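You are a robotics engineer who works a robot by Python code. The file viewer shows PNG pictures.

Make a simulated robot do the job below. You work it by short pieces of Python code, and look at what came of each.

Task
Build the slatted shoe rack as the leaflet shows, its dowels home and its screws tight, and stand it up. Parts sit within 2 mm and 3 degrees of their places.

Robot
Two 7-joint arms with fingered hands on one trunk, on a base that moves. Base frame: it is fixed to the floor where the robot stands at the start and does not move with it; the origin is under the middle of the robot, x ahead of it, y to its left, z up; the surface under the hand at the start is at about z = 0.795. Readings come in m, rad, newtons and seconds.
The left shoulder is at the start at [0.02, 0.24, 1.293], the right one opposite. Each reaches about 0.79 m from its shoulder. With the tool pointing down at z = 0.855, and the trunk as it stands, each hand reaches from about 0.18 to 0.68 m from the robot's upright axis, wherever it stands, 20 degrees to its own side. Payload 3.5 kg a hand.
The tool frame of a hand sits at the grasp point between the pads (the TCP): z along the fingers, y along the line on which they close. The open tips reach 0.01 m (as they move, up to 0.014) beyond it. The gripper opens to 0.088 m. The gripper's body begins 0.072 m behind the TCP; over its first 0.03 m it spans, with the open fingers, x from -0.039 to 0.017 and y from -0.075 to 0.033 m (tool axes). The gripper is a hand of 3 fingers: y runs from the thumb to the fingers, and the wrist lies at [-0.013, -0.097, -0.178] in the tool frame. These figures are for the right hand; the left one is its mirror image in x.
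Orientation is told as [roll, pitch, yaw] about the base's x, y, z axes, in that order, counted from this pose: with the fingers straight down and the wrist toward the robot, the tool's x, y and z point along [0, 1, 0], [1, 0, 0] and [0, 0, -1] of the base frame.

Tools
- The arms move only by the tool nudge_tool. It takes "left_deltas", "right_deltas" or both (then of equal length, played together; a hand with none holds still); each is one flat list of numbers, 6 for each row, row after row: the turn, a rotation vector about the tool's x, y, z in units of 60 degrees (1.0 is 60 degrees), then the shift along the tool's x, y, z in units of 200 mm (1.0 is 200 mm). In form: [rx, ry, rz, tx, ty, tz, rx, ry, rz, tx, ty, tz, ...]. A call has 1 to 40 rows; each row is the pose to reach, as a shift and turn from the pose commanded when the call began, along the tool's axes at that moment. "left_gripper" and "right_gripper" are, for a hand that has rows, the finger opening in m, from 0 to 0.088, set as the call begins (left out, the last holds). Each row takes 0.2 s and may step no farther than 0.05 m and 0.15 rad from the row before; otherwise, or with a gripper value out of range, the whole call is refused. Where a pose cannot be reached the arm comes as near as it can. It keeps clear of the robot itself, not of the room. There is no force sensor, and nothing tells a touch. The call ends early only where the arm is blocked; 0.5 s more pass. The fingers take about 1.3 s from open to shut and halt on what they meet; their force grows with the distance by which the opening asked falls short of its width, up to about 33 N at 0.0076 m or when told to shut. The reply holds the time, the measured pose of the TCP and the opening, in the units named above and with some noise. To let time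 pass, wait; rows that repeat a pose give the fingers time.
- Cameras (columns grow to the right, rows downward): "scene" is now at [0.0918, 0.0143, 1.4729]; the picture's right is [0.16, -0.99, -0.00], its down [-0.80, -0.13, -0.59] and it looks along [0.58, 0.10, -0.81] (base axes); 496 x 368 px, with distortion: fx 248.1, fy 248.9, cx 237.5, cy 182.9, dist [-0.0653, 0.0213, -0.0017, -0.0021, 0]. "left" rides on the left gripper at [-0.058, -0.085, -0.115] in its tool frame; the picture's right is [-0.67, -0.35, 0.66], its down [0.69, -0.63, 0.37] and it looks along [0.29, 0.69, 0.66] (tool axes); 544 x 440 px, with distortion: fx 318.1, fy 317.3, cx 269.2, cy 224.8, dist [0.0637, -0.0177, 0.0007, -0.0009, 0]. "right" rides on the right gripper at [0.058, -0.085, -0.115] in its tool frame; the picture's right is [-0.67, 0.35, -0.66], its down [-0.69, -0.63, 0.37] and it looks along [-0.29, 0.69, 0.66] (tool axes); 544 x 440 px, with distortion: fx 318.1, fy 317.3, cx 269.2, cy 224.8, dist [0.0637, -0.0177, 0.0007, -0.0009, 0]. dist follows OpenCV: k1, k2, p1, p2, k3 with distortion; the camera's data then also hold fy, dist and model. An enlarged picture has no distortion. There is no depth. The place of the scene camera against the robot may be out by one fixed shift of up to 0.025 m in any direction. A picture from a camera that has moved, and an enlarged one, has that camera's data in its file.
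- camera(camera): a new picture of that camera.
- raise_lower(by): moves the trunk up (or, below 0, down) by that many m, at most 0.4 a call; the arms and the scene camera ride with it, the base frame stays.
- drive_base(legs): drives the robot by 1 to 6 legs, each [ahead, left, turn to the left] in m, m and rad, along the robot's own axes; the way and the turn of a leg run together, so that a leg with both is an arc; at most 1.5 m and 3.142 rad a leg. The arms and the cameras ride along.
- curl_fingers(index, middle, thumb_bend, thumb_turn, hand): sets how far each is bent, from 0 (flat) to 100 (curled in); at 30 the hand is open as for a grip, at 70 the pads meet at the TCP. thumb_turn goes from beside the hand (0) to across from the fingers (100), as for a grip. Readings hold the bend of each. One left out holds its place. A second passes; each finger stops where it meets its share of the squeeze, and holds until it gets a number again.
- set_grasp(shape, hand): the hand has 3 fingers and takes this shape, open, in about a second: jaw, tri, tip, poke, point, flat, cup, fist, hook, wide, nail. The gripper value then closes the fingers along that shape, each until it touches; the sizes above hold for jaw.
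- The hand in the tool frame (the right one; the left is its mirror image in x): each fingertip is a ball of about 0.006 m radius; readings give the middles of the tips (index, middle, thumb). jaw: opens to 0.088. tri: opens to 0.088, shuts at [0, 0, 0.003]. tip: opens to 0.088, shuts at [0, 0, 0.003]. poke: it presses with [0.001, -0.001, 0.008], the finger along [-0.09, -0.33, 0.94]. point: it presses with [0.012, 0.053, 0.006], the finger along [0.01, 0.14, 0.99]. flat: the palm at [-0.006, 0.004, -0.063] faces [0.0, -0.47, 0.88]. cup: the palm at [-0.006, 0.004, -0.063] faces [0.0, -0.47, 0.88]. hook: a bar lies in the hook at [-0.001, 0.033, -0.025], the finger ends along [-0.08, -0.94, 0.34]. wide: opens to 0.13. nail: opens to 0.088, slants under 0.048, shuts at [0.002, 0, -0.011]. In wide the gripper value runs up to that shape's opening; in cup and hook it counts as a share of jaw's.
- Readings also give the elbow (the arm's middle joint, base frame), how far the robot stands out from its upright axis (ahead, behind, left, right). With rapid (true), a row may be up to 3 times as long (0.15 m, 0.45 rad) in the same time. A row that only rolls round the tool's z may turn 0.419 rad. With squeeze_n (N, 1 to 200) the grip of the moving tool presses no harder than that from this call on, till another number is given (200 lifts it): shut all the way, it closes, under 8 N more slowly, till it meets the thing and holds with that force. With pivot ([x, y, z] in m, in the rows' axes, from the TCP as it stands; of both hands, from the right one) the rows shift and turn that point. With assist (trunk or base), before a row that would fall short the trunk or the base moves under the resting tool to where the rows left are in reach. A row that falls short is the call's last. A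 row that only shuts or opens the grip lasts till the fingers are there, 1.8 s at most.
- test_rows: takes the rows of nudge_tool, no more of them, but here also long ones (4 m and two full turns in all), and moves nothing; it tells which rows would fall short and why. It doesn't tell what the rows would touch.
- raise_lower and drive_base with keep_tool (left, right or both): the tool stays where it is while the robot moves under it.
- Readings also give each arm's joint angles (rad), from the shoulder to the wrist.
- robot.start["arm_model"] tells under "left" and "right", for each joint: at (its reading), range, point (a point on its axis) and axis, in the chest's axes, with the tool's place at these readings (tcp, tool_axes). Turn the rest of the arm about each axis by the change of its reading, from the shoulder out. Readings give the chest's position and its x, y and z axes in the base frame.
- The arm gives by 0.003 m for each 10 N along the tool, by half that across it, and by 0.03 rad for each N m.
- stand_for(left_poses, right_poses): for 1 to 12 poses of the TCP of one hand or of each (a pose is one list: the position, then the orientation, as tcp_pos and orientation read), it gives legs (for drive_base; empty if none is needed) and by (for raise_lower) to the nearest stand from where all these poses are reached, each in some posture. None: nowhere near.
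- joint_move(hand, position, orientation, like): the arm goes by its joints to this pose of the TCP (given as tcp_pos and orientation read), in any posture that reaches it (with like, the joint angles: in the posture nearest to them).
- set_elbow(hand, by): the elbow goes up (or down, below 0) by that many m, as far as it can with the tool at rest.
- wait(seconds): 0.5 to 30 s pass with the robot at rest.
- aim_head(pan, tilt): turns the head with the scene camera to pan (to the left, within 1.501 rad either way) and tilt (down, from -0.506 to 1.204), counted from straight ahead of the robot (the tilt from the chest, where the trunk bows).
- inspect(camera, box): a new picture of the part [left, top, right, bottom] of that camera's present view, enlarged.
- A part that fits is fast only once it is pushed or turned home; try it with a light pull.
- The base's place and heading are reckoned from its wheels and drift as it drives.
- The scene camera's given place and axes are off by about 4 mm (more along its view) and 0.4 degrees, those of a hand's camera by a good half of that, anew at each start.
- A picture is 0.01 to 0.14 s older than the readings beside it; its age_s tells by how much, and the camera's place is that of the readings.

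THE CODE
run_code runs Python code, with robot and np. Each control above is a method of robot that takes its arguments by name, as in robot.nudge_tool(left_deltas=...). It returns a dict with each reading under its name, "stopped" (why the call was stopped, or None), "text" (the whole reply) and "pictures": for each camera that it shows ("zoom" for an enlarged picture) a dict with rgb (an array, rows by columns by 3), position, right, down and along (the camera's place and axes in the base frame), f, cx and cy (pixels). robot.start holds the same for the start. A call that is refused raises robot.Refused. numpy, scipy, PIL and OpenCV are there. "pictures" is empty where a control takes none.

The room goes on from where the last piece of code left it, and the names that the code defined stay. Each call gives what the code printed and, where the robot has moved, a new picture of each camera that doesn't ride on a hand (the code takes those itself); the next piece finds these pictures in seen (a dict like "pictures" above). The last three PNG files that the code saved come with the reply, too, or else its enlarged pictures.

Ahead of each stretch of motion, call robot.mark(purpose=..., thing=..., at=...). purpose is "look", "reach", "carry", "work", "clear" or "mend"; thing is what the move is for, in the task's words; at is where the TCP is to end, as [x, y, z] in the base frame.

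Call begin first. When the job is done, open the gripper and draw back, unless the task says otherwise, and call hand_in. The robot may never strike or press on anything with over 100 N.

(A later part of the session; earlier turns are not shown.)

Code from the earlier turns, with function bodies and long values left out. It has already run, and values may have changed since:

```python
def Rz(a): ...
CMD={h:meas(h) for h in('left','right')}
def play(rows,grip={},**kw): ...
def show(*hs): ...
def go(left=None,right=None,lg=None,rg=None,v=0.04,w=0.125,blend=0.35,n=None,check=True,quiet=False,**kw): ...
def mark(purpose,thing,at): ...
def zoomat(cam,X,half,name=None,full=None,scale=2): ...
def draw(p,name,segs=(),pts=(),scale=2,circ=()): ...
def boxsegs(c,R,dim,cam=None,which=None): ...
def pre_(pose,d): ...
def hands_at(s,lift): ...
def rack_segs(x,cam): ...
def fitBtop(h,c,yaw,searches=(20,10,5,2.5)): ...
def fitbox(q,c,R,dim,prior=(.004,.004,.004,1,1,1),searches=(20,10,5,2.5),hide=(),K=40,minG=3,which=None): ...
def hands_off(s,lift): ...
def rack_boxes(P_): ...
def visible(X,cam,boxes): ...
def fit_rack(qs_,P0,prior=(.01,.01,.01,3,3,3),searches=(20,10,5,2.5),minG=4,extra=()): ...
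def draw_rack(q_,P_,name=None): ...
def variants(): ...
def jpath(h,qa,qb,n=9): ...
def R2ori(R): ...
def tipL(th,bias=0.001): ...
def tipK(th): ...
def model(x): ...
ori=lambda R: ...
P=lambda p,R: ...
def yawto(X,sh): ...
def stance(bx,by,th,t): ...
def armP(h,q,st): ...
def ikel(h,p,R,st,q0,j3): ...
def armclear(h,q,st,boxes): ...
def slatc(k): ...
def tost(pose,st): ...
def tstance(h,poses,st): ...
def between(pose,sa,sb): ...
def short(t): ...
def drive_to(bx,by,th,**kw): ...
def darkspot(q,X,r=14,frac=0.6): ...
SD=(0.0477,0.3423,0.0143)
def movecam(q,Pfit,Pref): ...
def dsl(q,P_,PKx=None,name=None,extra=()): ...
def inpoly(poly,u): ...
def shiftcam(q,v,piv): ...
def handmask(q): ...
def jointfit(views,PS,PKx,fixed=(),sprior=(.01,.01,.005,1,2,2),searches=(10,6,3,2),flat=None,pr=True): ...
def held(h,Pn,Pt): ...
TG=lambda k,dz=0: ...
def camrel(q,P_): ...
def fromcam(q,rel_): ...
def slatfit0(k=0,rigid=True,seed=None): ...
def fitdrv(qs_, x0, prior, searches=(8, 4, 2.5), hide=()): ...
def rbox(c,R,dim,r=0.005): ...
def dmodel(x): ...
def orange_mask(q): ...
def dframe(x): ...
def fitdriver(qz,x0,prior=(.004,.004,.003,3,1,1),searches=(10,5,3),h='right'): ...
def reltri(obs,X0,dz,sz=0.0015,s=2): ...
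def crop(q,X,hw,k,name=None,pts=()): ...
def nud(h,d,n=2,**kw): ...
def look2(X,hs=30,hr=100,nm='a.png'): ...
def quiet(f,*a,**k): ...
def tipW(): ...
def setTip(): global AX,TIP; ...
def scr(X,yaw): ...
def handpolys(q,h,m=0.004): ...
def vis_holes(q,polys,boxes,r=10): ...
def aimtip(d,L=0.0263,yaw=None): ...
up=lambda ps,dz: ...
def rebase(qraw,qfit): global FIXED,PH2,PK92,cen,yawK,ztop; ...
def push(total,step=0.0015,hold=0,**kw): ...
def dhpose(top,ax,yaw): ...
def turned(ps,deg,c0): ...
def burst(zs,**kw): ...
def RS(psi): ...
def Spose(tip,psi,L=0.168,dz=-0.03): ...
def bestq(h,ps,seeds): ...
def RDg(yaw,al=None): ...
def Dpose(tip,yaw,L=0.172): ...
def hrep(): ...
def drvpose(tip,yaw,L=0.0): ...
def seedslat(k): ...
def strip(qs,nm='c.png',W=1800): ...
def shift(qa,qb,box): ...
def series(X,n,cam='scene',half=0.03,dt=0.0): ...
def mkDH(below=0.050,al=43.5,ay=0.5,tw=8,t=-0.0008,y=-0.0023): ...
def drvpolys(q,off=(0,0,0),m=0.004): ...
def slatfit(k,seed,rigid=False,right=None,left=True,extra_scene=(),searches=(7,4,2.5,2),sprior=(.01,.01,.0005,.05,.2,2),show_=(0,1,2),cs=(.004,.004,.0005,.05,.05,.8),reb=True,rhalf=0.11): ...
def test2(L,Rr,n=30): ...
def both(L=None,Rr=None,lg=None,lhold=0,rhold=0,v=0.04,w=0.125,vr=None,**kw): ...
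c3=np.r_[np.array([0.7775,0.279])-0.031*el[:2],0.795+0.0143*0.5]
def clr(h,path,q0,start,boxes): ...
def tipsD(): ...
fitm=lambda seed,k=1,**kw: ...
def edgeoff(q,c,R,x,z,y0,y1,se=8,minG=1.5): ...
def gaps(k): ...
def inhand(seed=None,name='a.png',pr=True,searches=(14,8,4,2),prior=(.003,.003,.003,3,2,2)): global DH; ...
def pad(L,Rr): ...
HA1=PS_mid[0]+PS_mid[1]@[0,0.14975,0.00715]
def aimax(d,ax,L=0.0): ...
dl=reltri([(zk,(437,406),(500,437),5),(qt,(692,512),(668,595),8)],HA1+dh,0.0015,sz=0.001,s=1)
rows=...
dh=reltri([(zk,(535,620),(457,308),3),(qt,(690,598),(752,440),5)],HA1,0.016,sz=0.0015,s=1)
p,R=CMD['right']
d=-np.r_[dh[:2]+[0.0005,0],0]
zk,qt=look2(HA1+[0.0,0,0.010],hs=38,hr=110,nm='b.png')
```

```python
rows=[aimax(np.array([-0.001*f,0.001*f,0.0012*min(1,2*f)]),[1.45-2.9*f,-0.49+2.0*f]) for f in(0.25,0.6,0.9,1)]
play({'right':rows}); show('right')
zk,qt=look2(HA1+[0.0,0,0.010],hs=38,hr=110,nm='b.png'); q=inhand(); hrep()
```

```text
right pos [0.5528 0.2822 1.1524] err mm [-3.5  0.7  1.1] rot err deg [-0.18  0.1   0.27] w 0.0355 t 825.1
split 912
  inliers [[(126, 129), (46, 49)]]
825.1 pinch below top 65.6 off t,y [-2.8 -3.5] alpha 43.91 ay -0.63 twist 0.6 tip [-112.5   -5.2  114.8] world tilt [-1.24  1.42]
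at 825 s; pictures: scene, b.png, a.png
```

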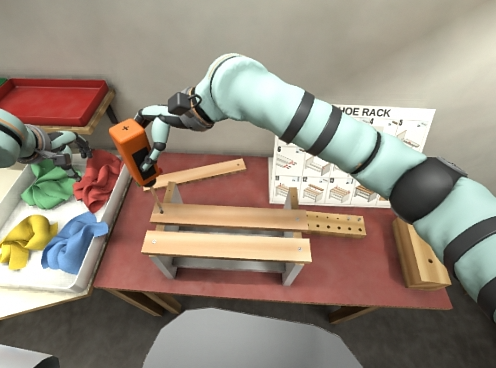

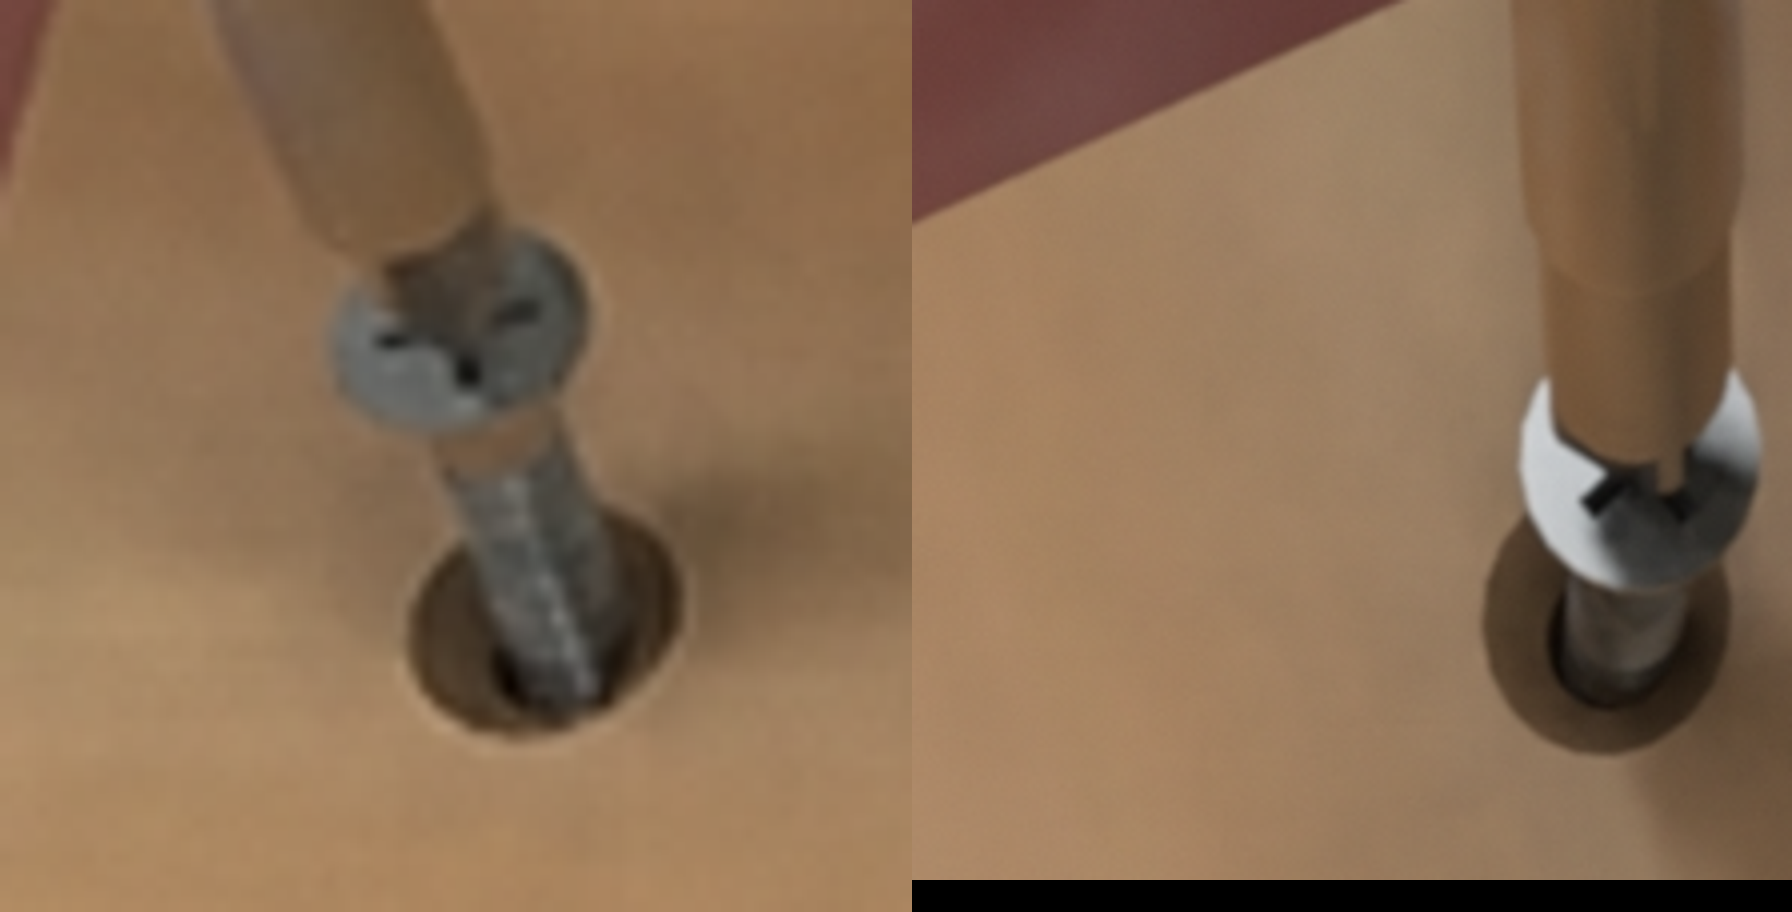

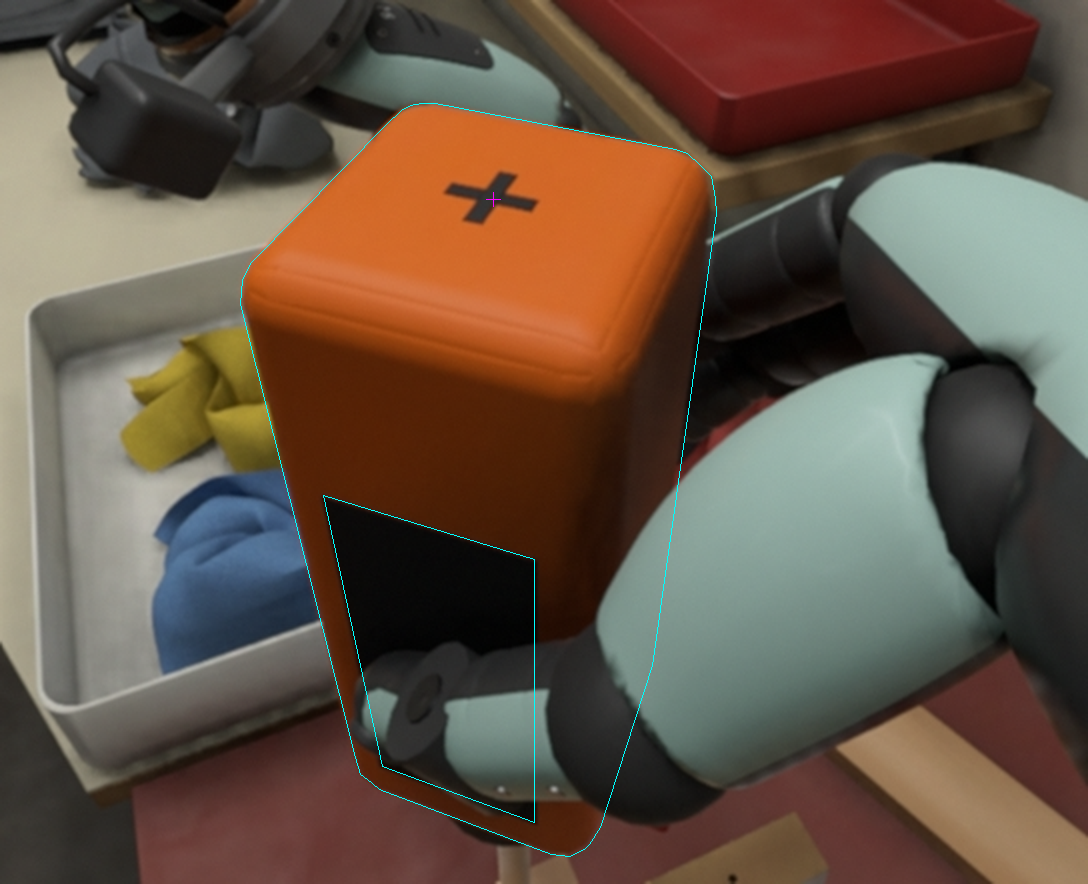

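```python
dh=reltri([(zk,(545,622),(457,328),3),(qt,(694,622),(728,458),5)],HA1,0.016,sz=0.0015,s=1)
p,R=CMD['right']; d=-np.r_[dh[:2]+[0.0005,0],0]*1.3
play({'right':[(p+d*f+[0,0,z],R) for f,z in((0.5,0.0003),(1,0.0003),(1,0))]}); show('right')
zk,qt=look2(HA1+[0.0,0,0.010],hs=38,hr=110,nm='b.png'); q=inhand(); hrep()
```

```text
delta mm [ 1.51 -0.99 15.61] res [ 0.1 -0.  -0.1 -0.1 -0.3]
right pos [0.5524 0.2839 1.1518] err mm [-1.3  1.1  0.5] rot err deg [-0.1   0.01  0.27] w 0.0355 t 826.1
split 912
  inliers [[(122, 125), (49, 49)]]
826.1 pinch below top 65.8 off t,y [-2.8 -3.5] alpha 44.50 ay -0.51 twist 0.5 tip [-113.5   -4.9  113.5] world tilt [-0.77  1.05]
at 826 s; pictures: scene, b.png, a.png
```

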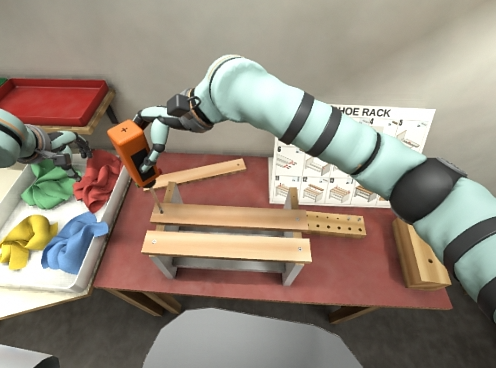

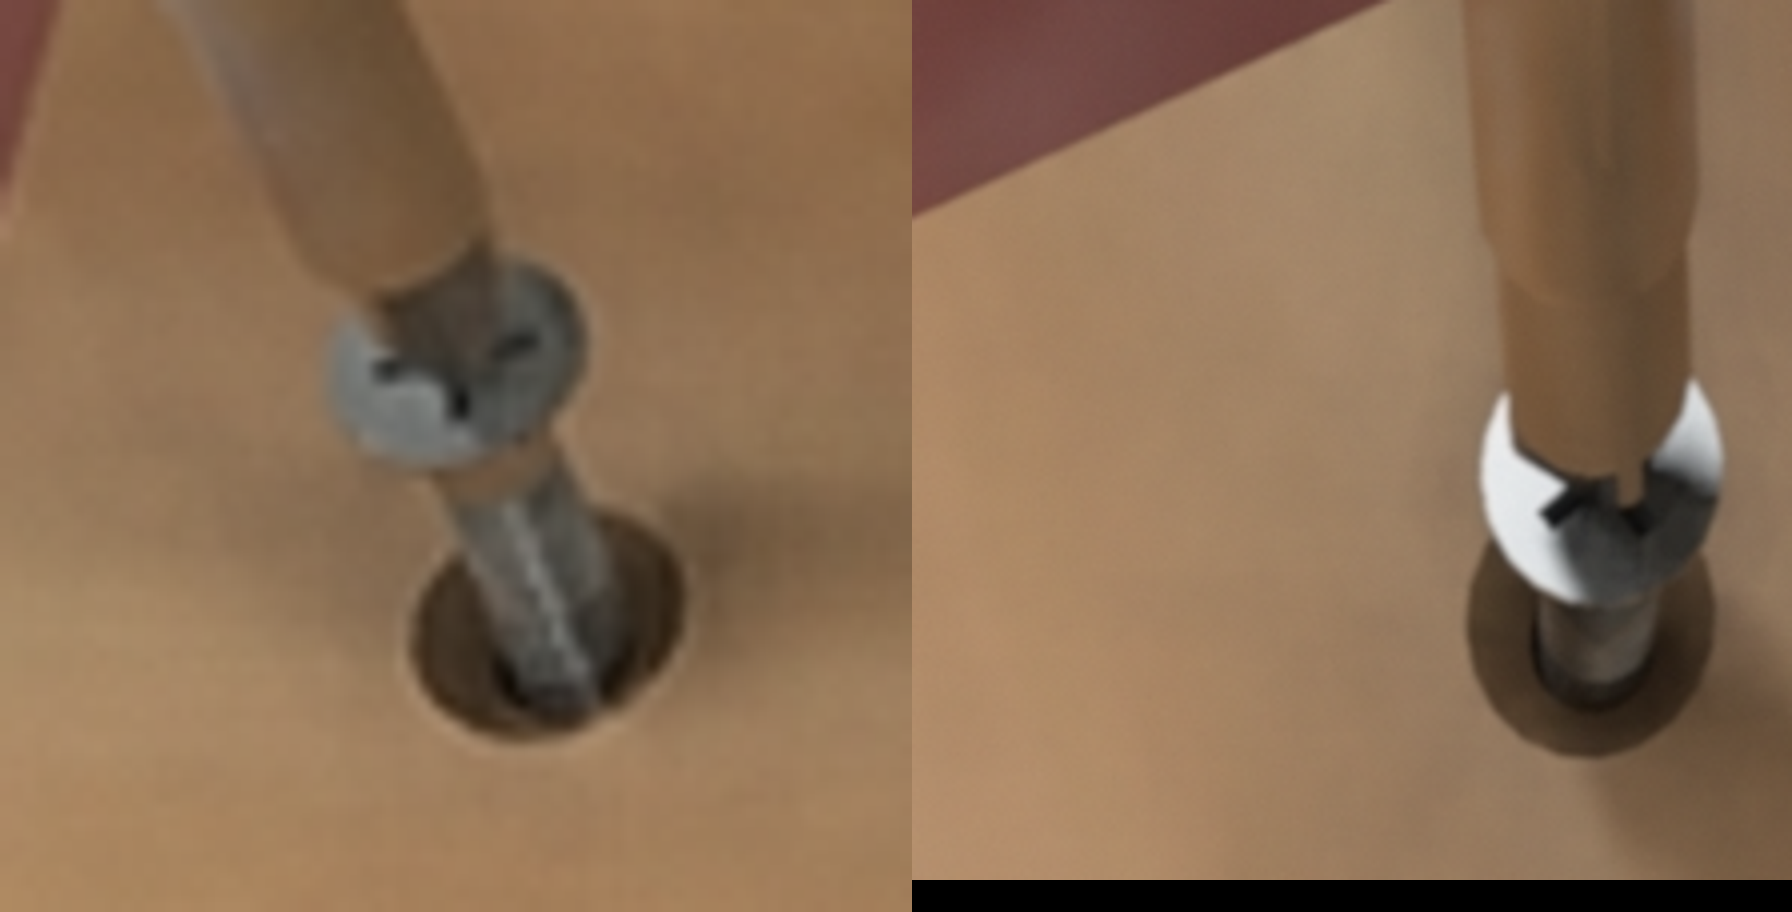

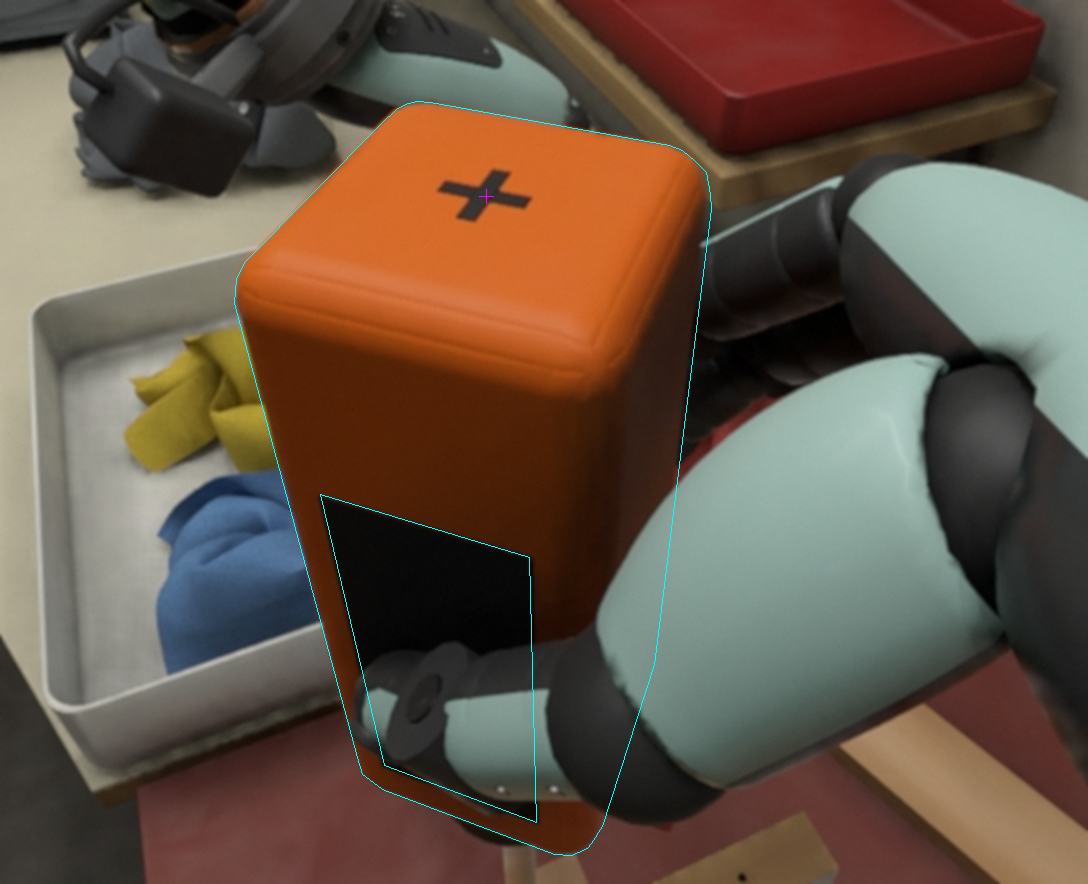

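```python
dh=reltri([(zk,(548,626),(455,358),3),(qt,(680,624),(690,472),5)],HA1,0.015,sz=0.0015,s=1)
p0,R0s=CMD['right']; p0=p0+[-0.0004,0.0003,0]
mark('work','screw 4 in the middle slat',p0-[0,0,0.03])
burst([0.5,2,4,6,7.5,8.3,8.8,9.2,9.5,9.8,10.1],squeeze_n=200)
zk,qt=look2(HA1+[0.0,0,0.008],hs=38,hr=110,nm='b.png'); q=inhand(searches=(24,14,8,4,2),prior=(.004,.004,.004,8,2,2)); hrep()
```

```text
delta mm [ 0.62 -0.91 15.56] res [-0.2  0.   0.2  0.2  0.4]
right pos [0.5508 0.282  1.145 ] err mm [-2.5 -1.1  3.8] rot err deg [0.08 0.24 0.45] w 0.0356 t 828.7
[[0.0059, 0.0218, 0.0028], [-0.0095, 0.0234, 0.003], [0.0025, -0.0255, 0.0015]]
split 912
  inliers [[(127, 131), (52, 53)]]
828.7 pinch below top 67.2 off t,y [-2.5 -3.2] alpha 44.19 ay -0.70 twist 3.6 tip [-111.7   -5.1  113.3] world tilt [-1.12  1.16]
at 830 s; pictures: scene, b.png, a.png
```

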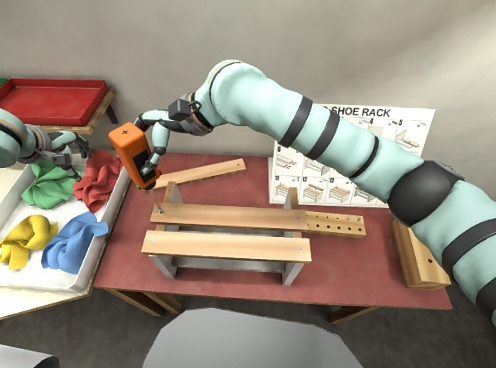

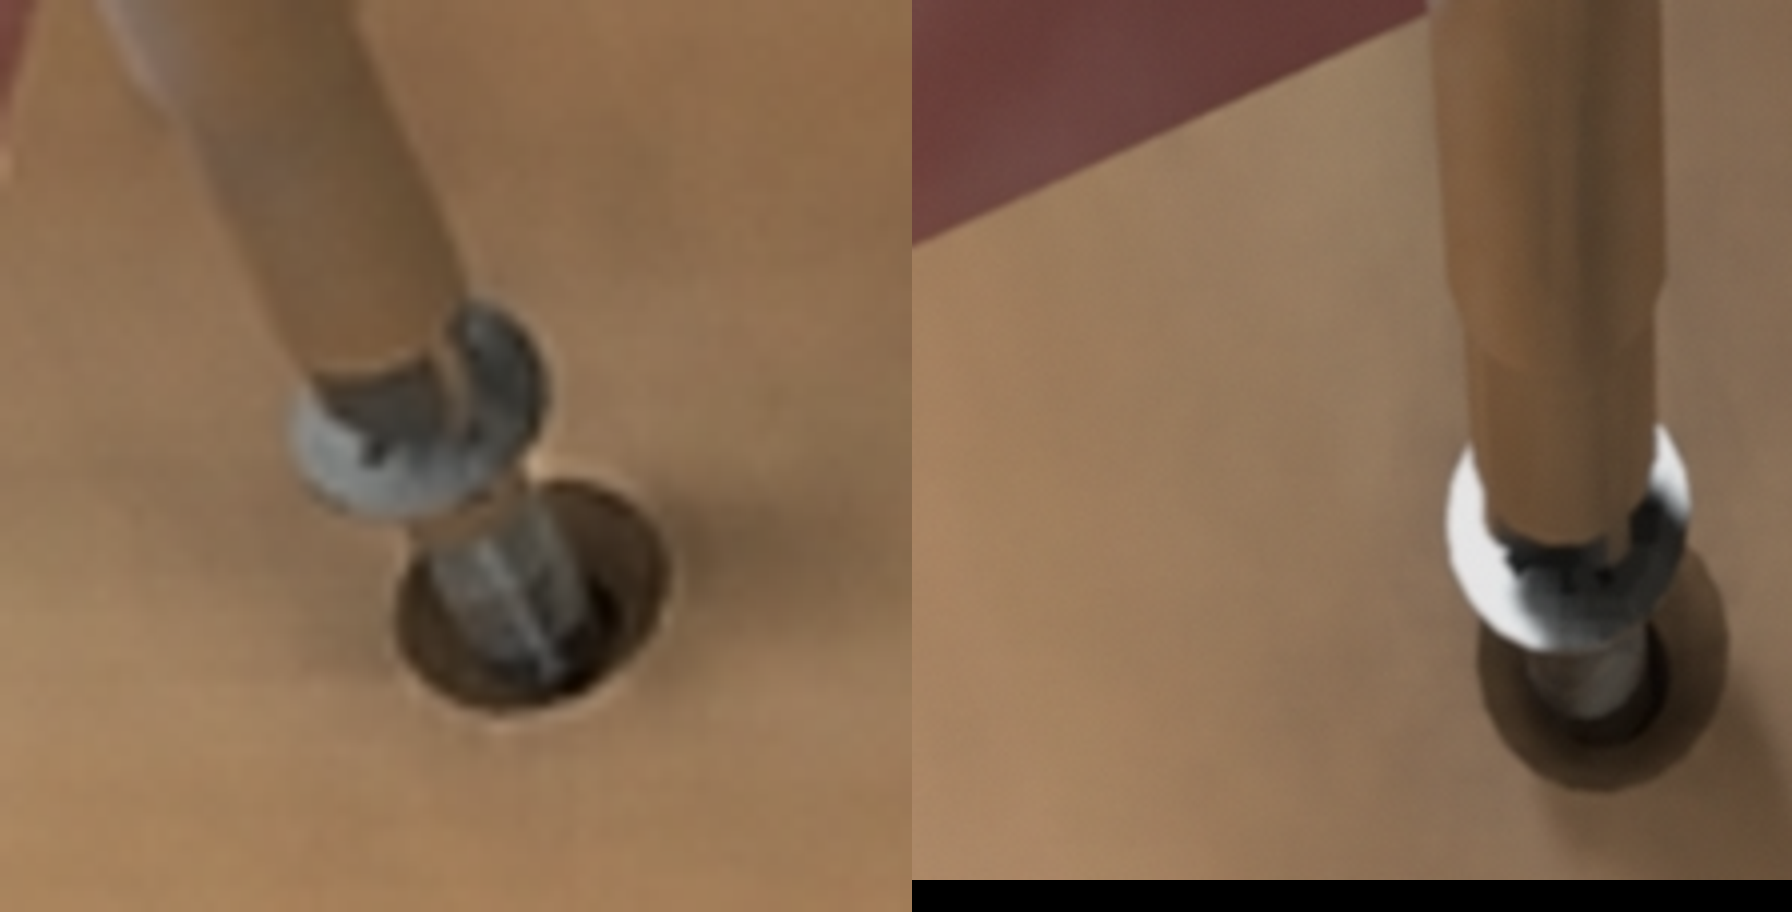

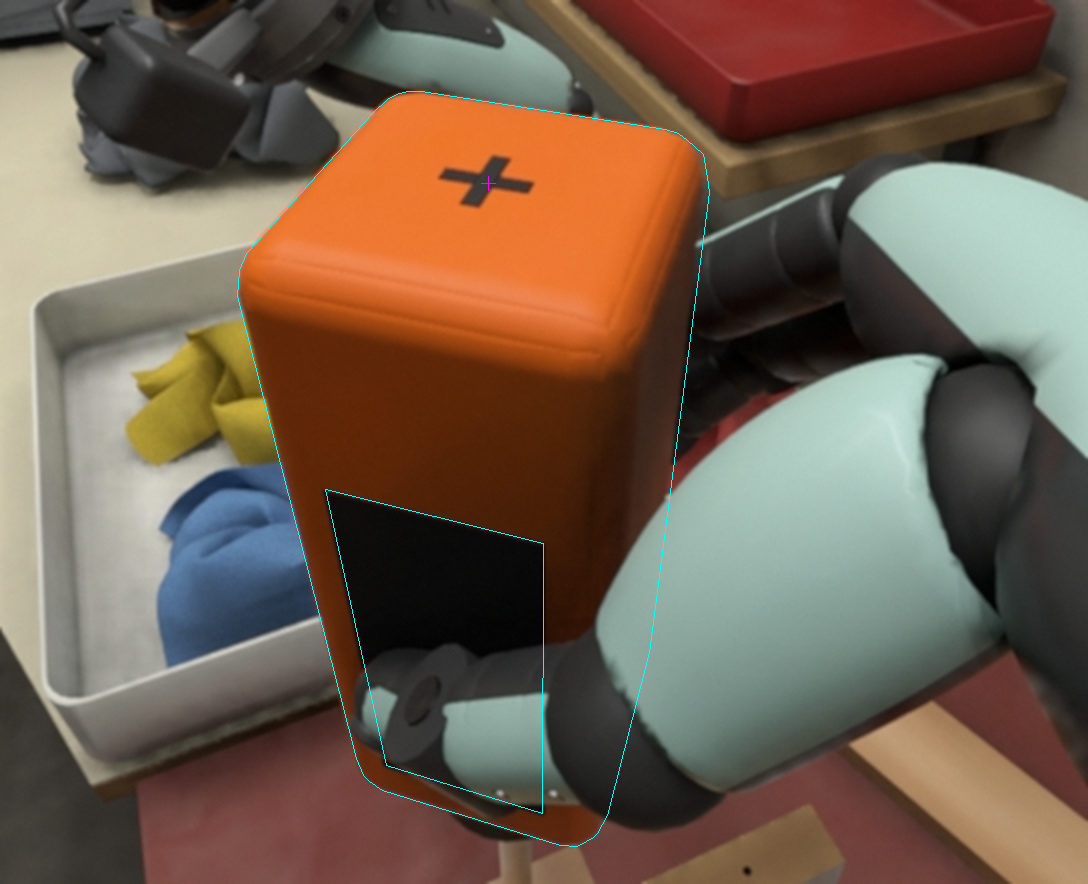

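```python
dh=reltri([(zk,(532,596),(420,408),3),(qt,(692,660),(656,520),5)],HA1,0.011,sz=0.002,s=1)
CMD_keep=CMD['right']; pu,Ru=aimax([0,0,0],[-0.3,0.3]); p0=pu+[0,0,0.0101]; R0s=Ru
burst(list(np.r_[11.5,np.linspace(12.7,23,30)]))
zk,qt=look2(HA1+[0,0,0.002],hs=30,hr=120,nm='b.png')
q=inhand(searches=(24,14,8,4,2),prior=(.004,.004,.004,8,2,2)); hrep(); tipsD()
```

```text
delta mm [-0.56  0.22 12.76] res [-0.2  0.1  0.3  0.2  0.9]
right pos [0.548  0.2869 1.1355] err mm [-3.   1.4  7.1] rot err deg [0.44 0.05 0.72] w 0.0363 t 839.5
[[0.0059, 0.0218, 0.0028], [-0.0088, 0.0234, 0.003], [0.0038, -0.0274, 0.0016]]
split 900
  inliers [[(122, 125), (48, 48)]]
839.5 pinch below top 69.1 off t,y [-2.3 -3. ] alpha 44.94 ay -0.76 twist 5.9 tip [-111.7   -5.1  110.6] world tilt [ 0.14 -0.31]
tips in driver frame (normal, sideways, along) mm [[25.4, 4.5, -63.8], [26.0, -5.9, -74.3], [-23.8, 7.2, -65.1]]
at 841 s; pictures: scene, b.png, a.png
```

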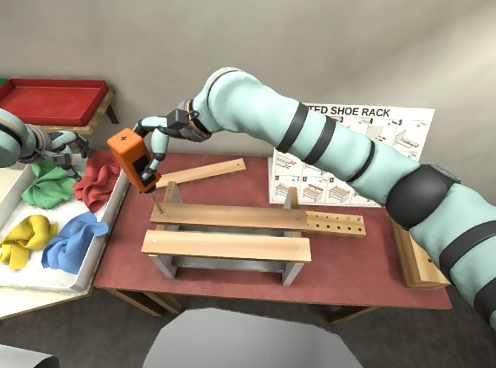

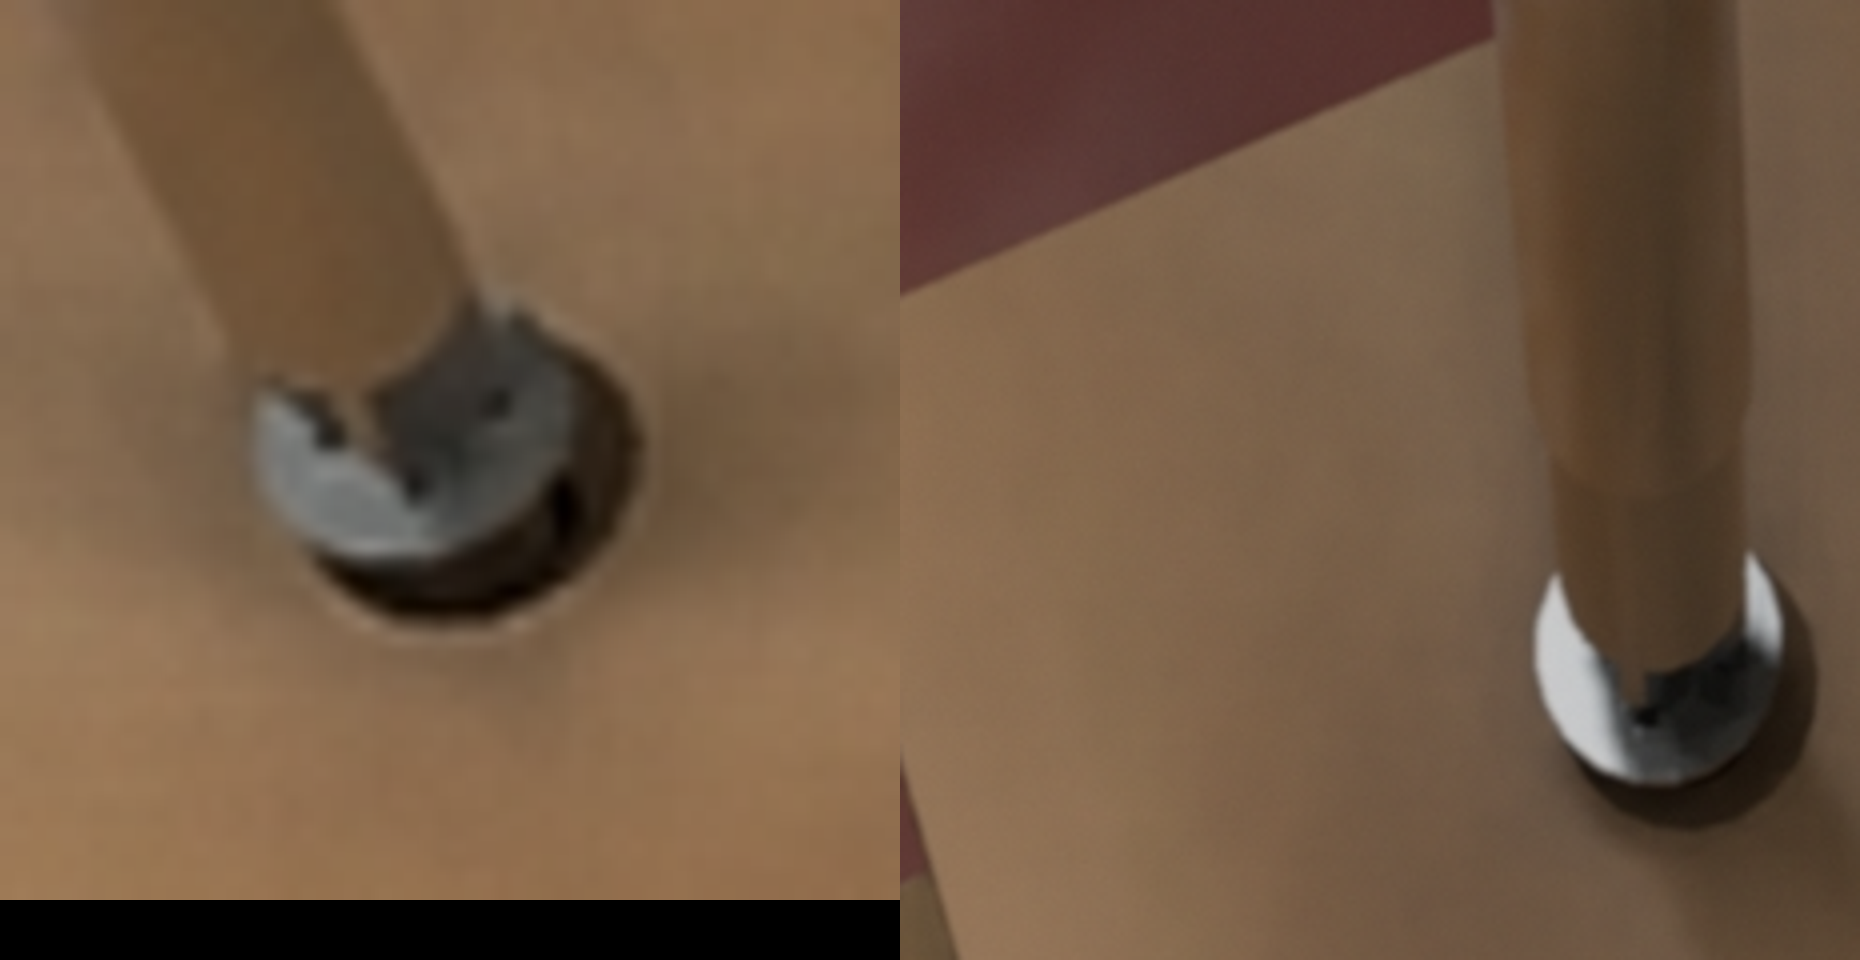

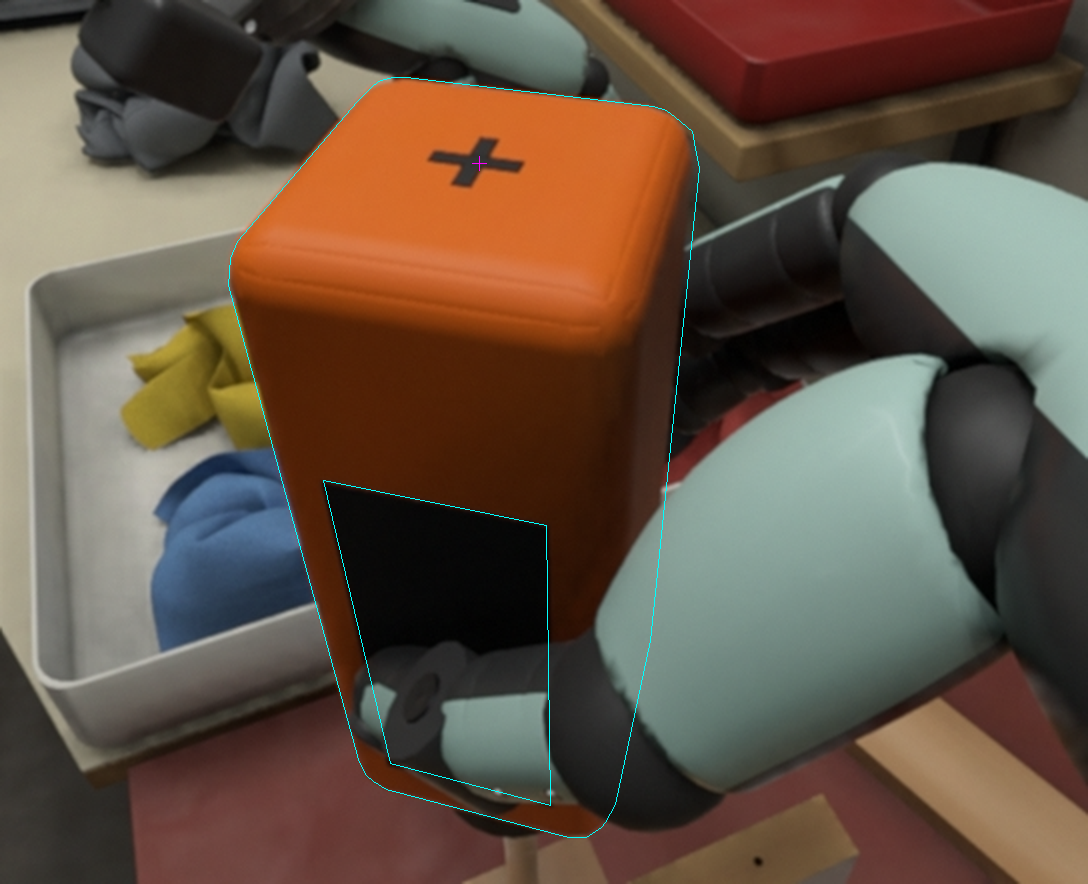

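```python
Xh=HA1.copy(); tk=series(Xh,2,dt=0.35)
burst(list(np.r_[np.linspace(24.5,30.5,16),31,31,31.5,31.5])); qs=tk()
burst([32.5,33,33]); qs+=tk()
strip([crop(q,Xh,22,10) for q in qs],'b.png')
q=inhand(searches=(24,14,8,4,2),prior=(.004,.004,.004,8,2,2)); hrep(); tipsD()
```

```text
right pos [0.5469 0.2856 1.1301] err mm [-4.1  0.1 10.2] rot err deg [0.34 0.34 1.12] w 0.0365 t 846.5
[[0.0064, 0.0231, 0.0036], [-0.0079, 0.0258, 0.0042], [-0.0001, -0.0263, 0.0025]]
right pos [0.5463 0.2864 1.1299] err mm [-4.7  0.9 11.5] rot err deg [0.42 0.34 1.47] w 0.0368 t 847.6
[[0.0069, 0.0232, 0.0044], [-0.0079, 0.0258, 0.0042], [-0.0003, -0.0264, 0.0007]]
  inliers [[(118, 134), (52, 53)]]
847.6 pinch below top 70.2 off t,y [-1.4  1.3] alpha 43.70 ay 1.01 twist 17.4 tip [-107.9    4.   112.8] world tilt [0.7  1.77]
tips in driver frame (normal, sideways, along) mm [[23.4, 1.2, -66.1], [22.4, -9.9, -76.3], [-26.3, 8.6, -67.6]]
at 848 s; pictures: scene, b.png, a.png
```

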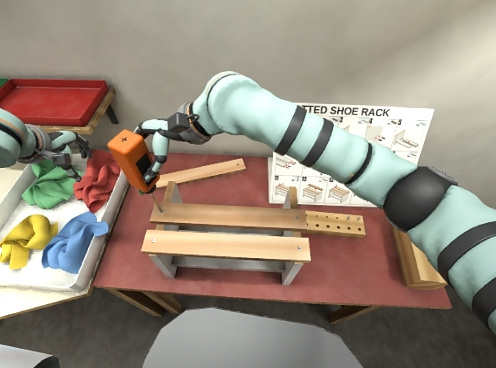

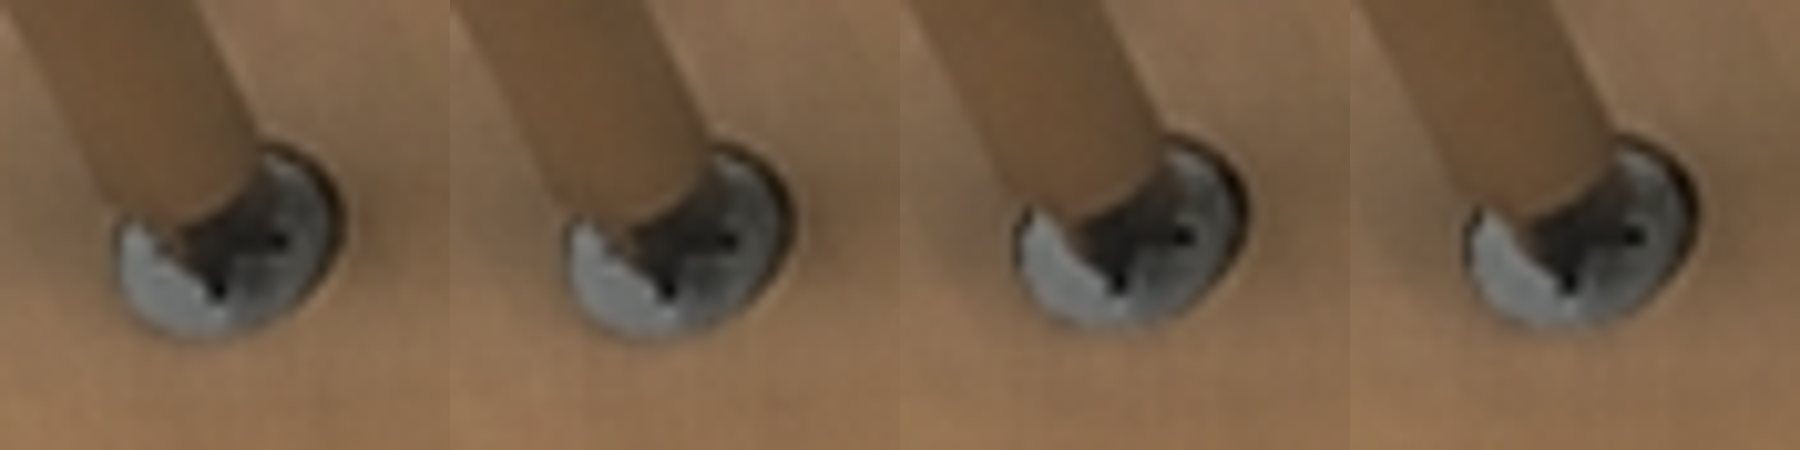

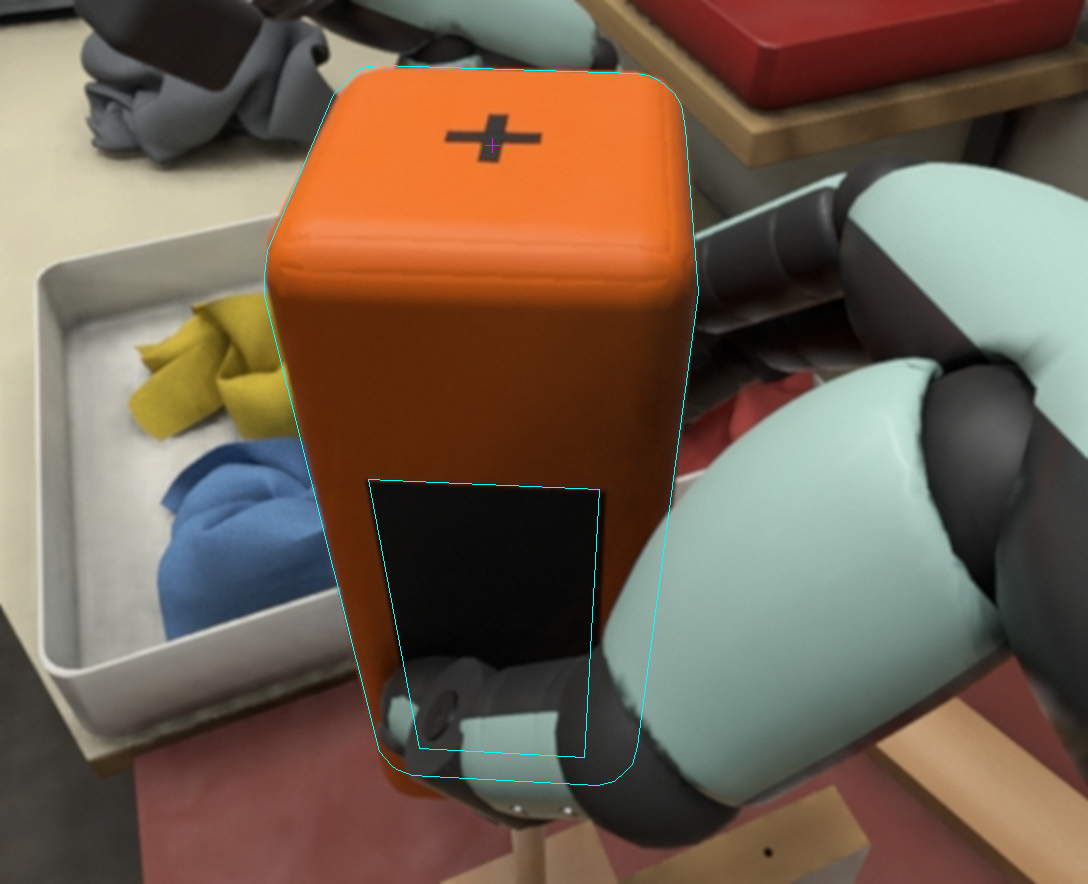

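```python
mark('clear','screw 4',p0+[0,0,0.005])
burst([28,23,21.5]); burst([20.5,18,12,4,-4],squeeze_n=16)
DH=mkDH(0.069,45,0,12,-0.003,-0.002); q=inhand(searches=(24,14,8,4,2),prior=(.004,.004,.004,8,2,2)); hrep(); tipsD()
zk,qt=look2(Xh,hs=30,hr=120,nm='b.png')
qs_=zoomat('scene',[0.775,0.26,0.81],0.24); draw(qs_,'c.png',segs=boxsegs(c3,Rz(12.5),SD,cam=qs_['position']));
```

```text
right pos [0.5464 0.2853 1.1314] err mm [-4.6 -0.2  1.5] rot err deg [-0.02  0.33  0.55] w 0.0356 t 848.6
[[0.0065, 0.022, 0.0029], [-0.0092, 0.0249, 0.004], [-0.0011, -0.0271, 0.0022]]
right pos [0.5504 0.2866 1.1556] err mm [-0.6  1.1  0.2] rot err deg [0.05 0.24 0.09] w 0.0361 t 850.1
[[0.005, 0.0223, 0.0029], [-0.0092, 0.0249, 0.004], [-0.0021, -0.027, 0.0026]]
  inliers [[(119, 132), (27, 37)]]
850.1 pinch below top 67.2 off t,y [-4.  -1.5] alpha 44.14 ay 2.05 twist 11.3 tip [-112.7    4.1  112.4] world tilt [1.78 2.1 ]
tips in driver frame (normal, sideways, along) mm [[25.1, 3.3, -63.7], [25.4, -6.4, -74.5], [-24.4, 7.8, -66.7]]
split 900
at 850 s; pictures: scene, a.png, b.png, c.png
```

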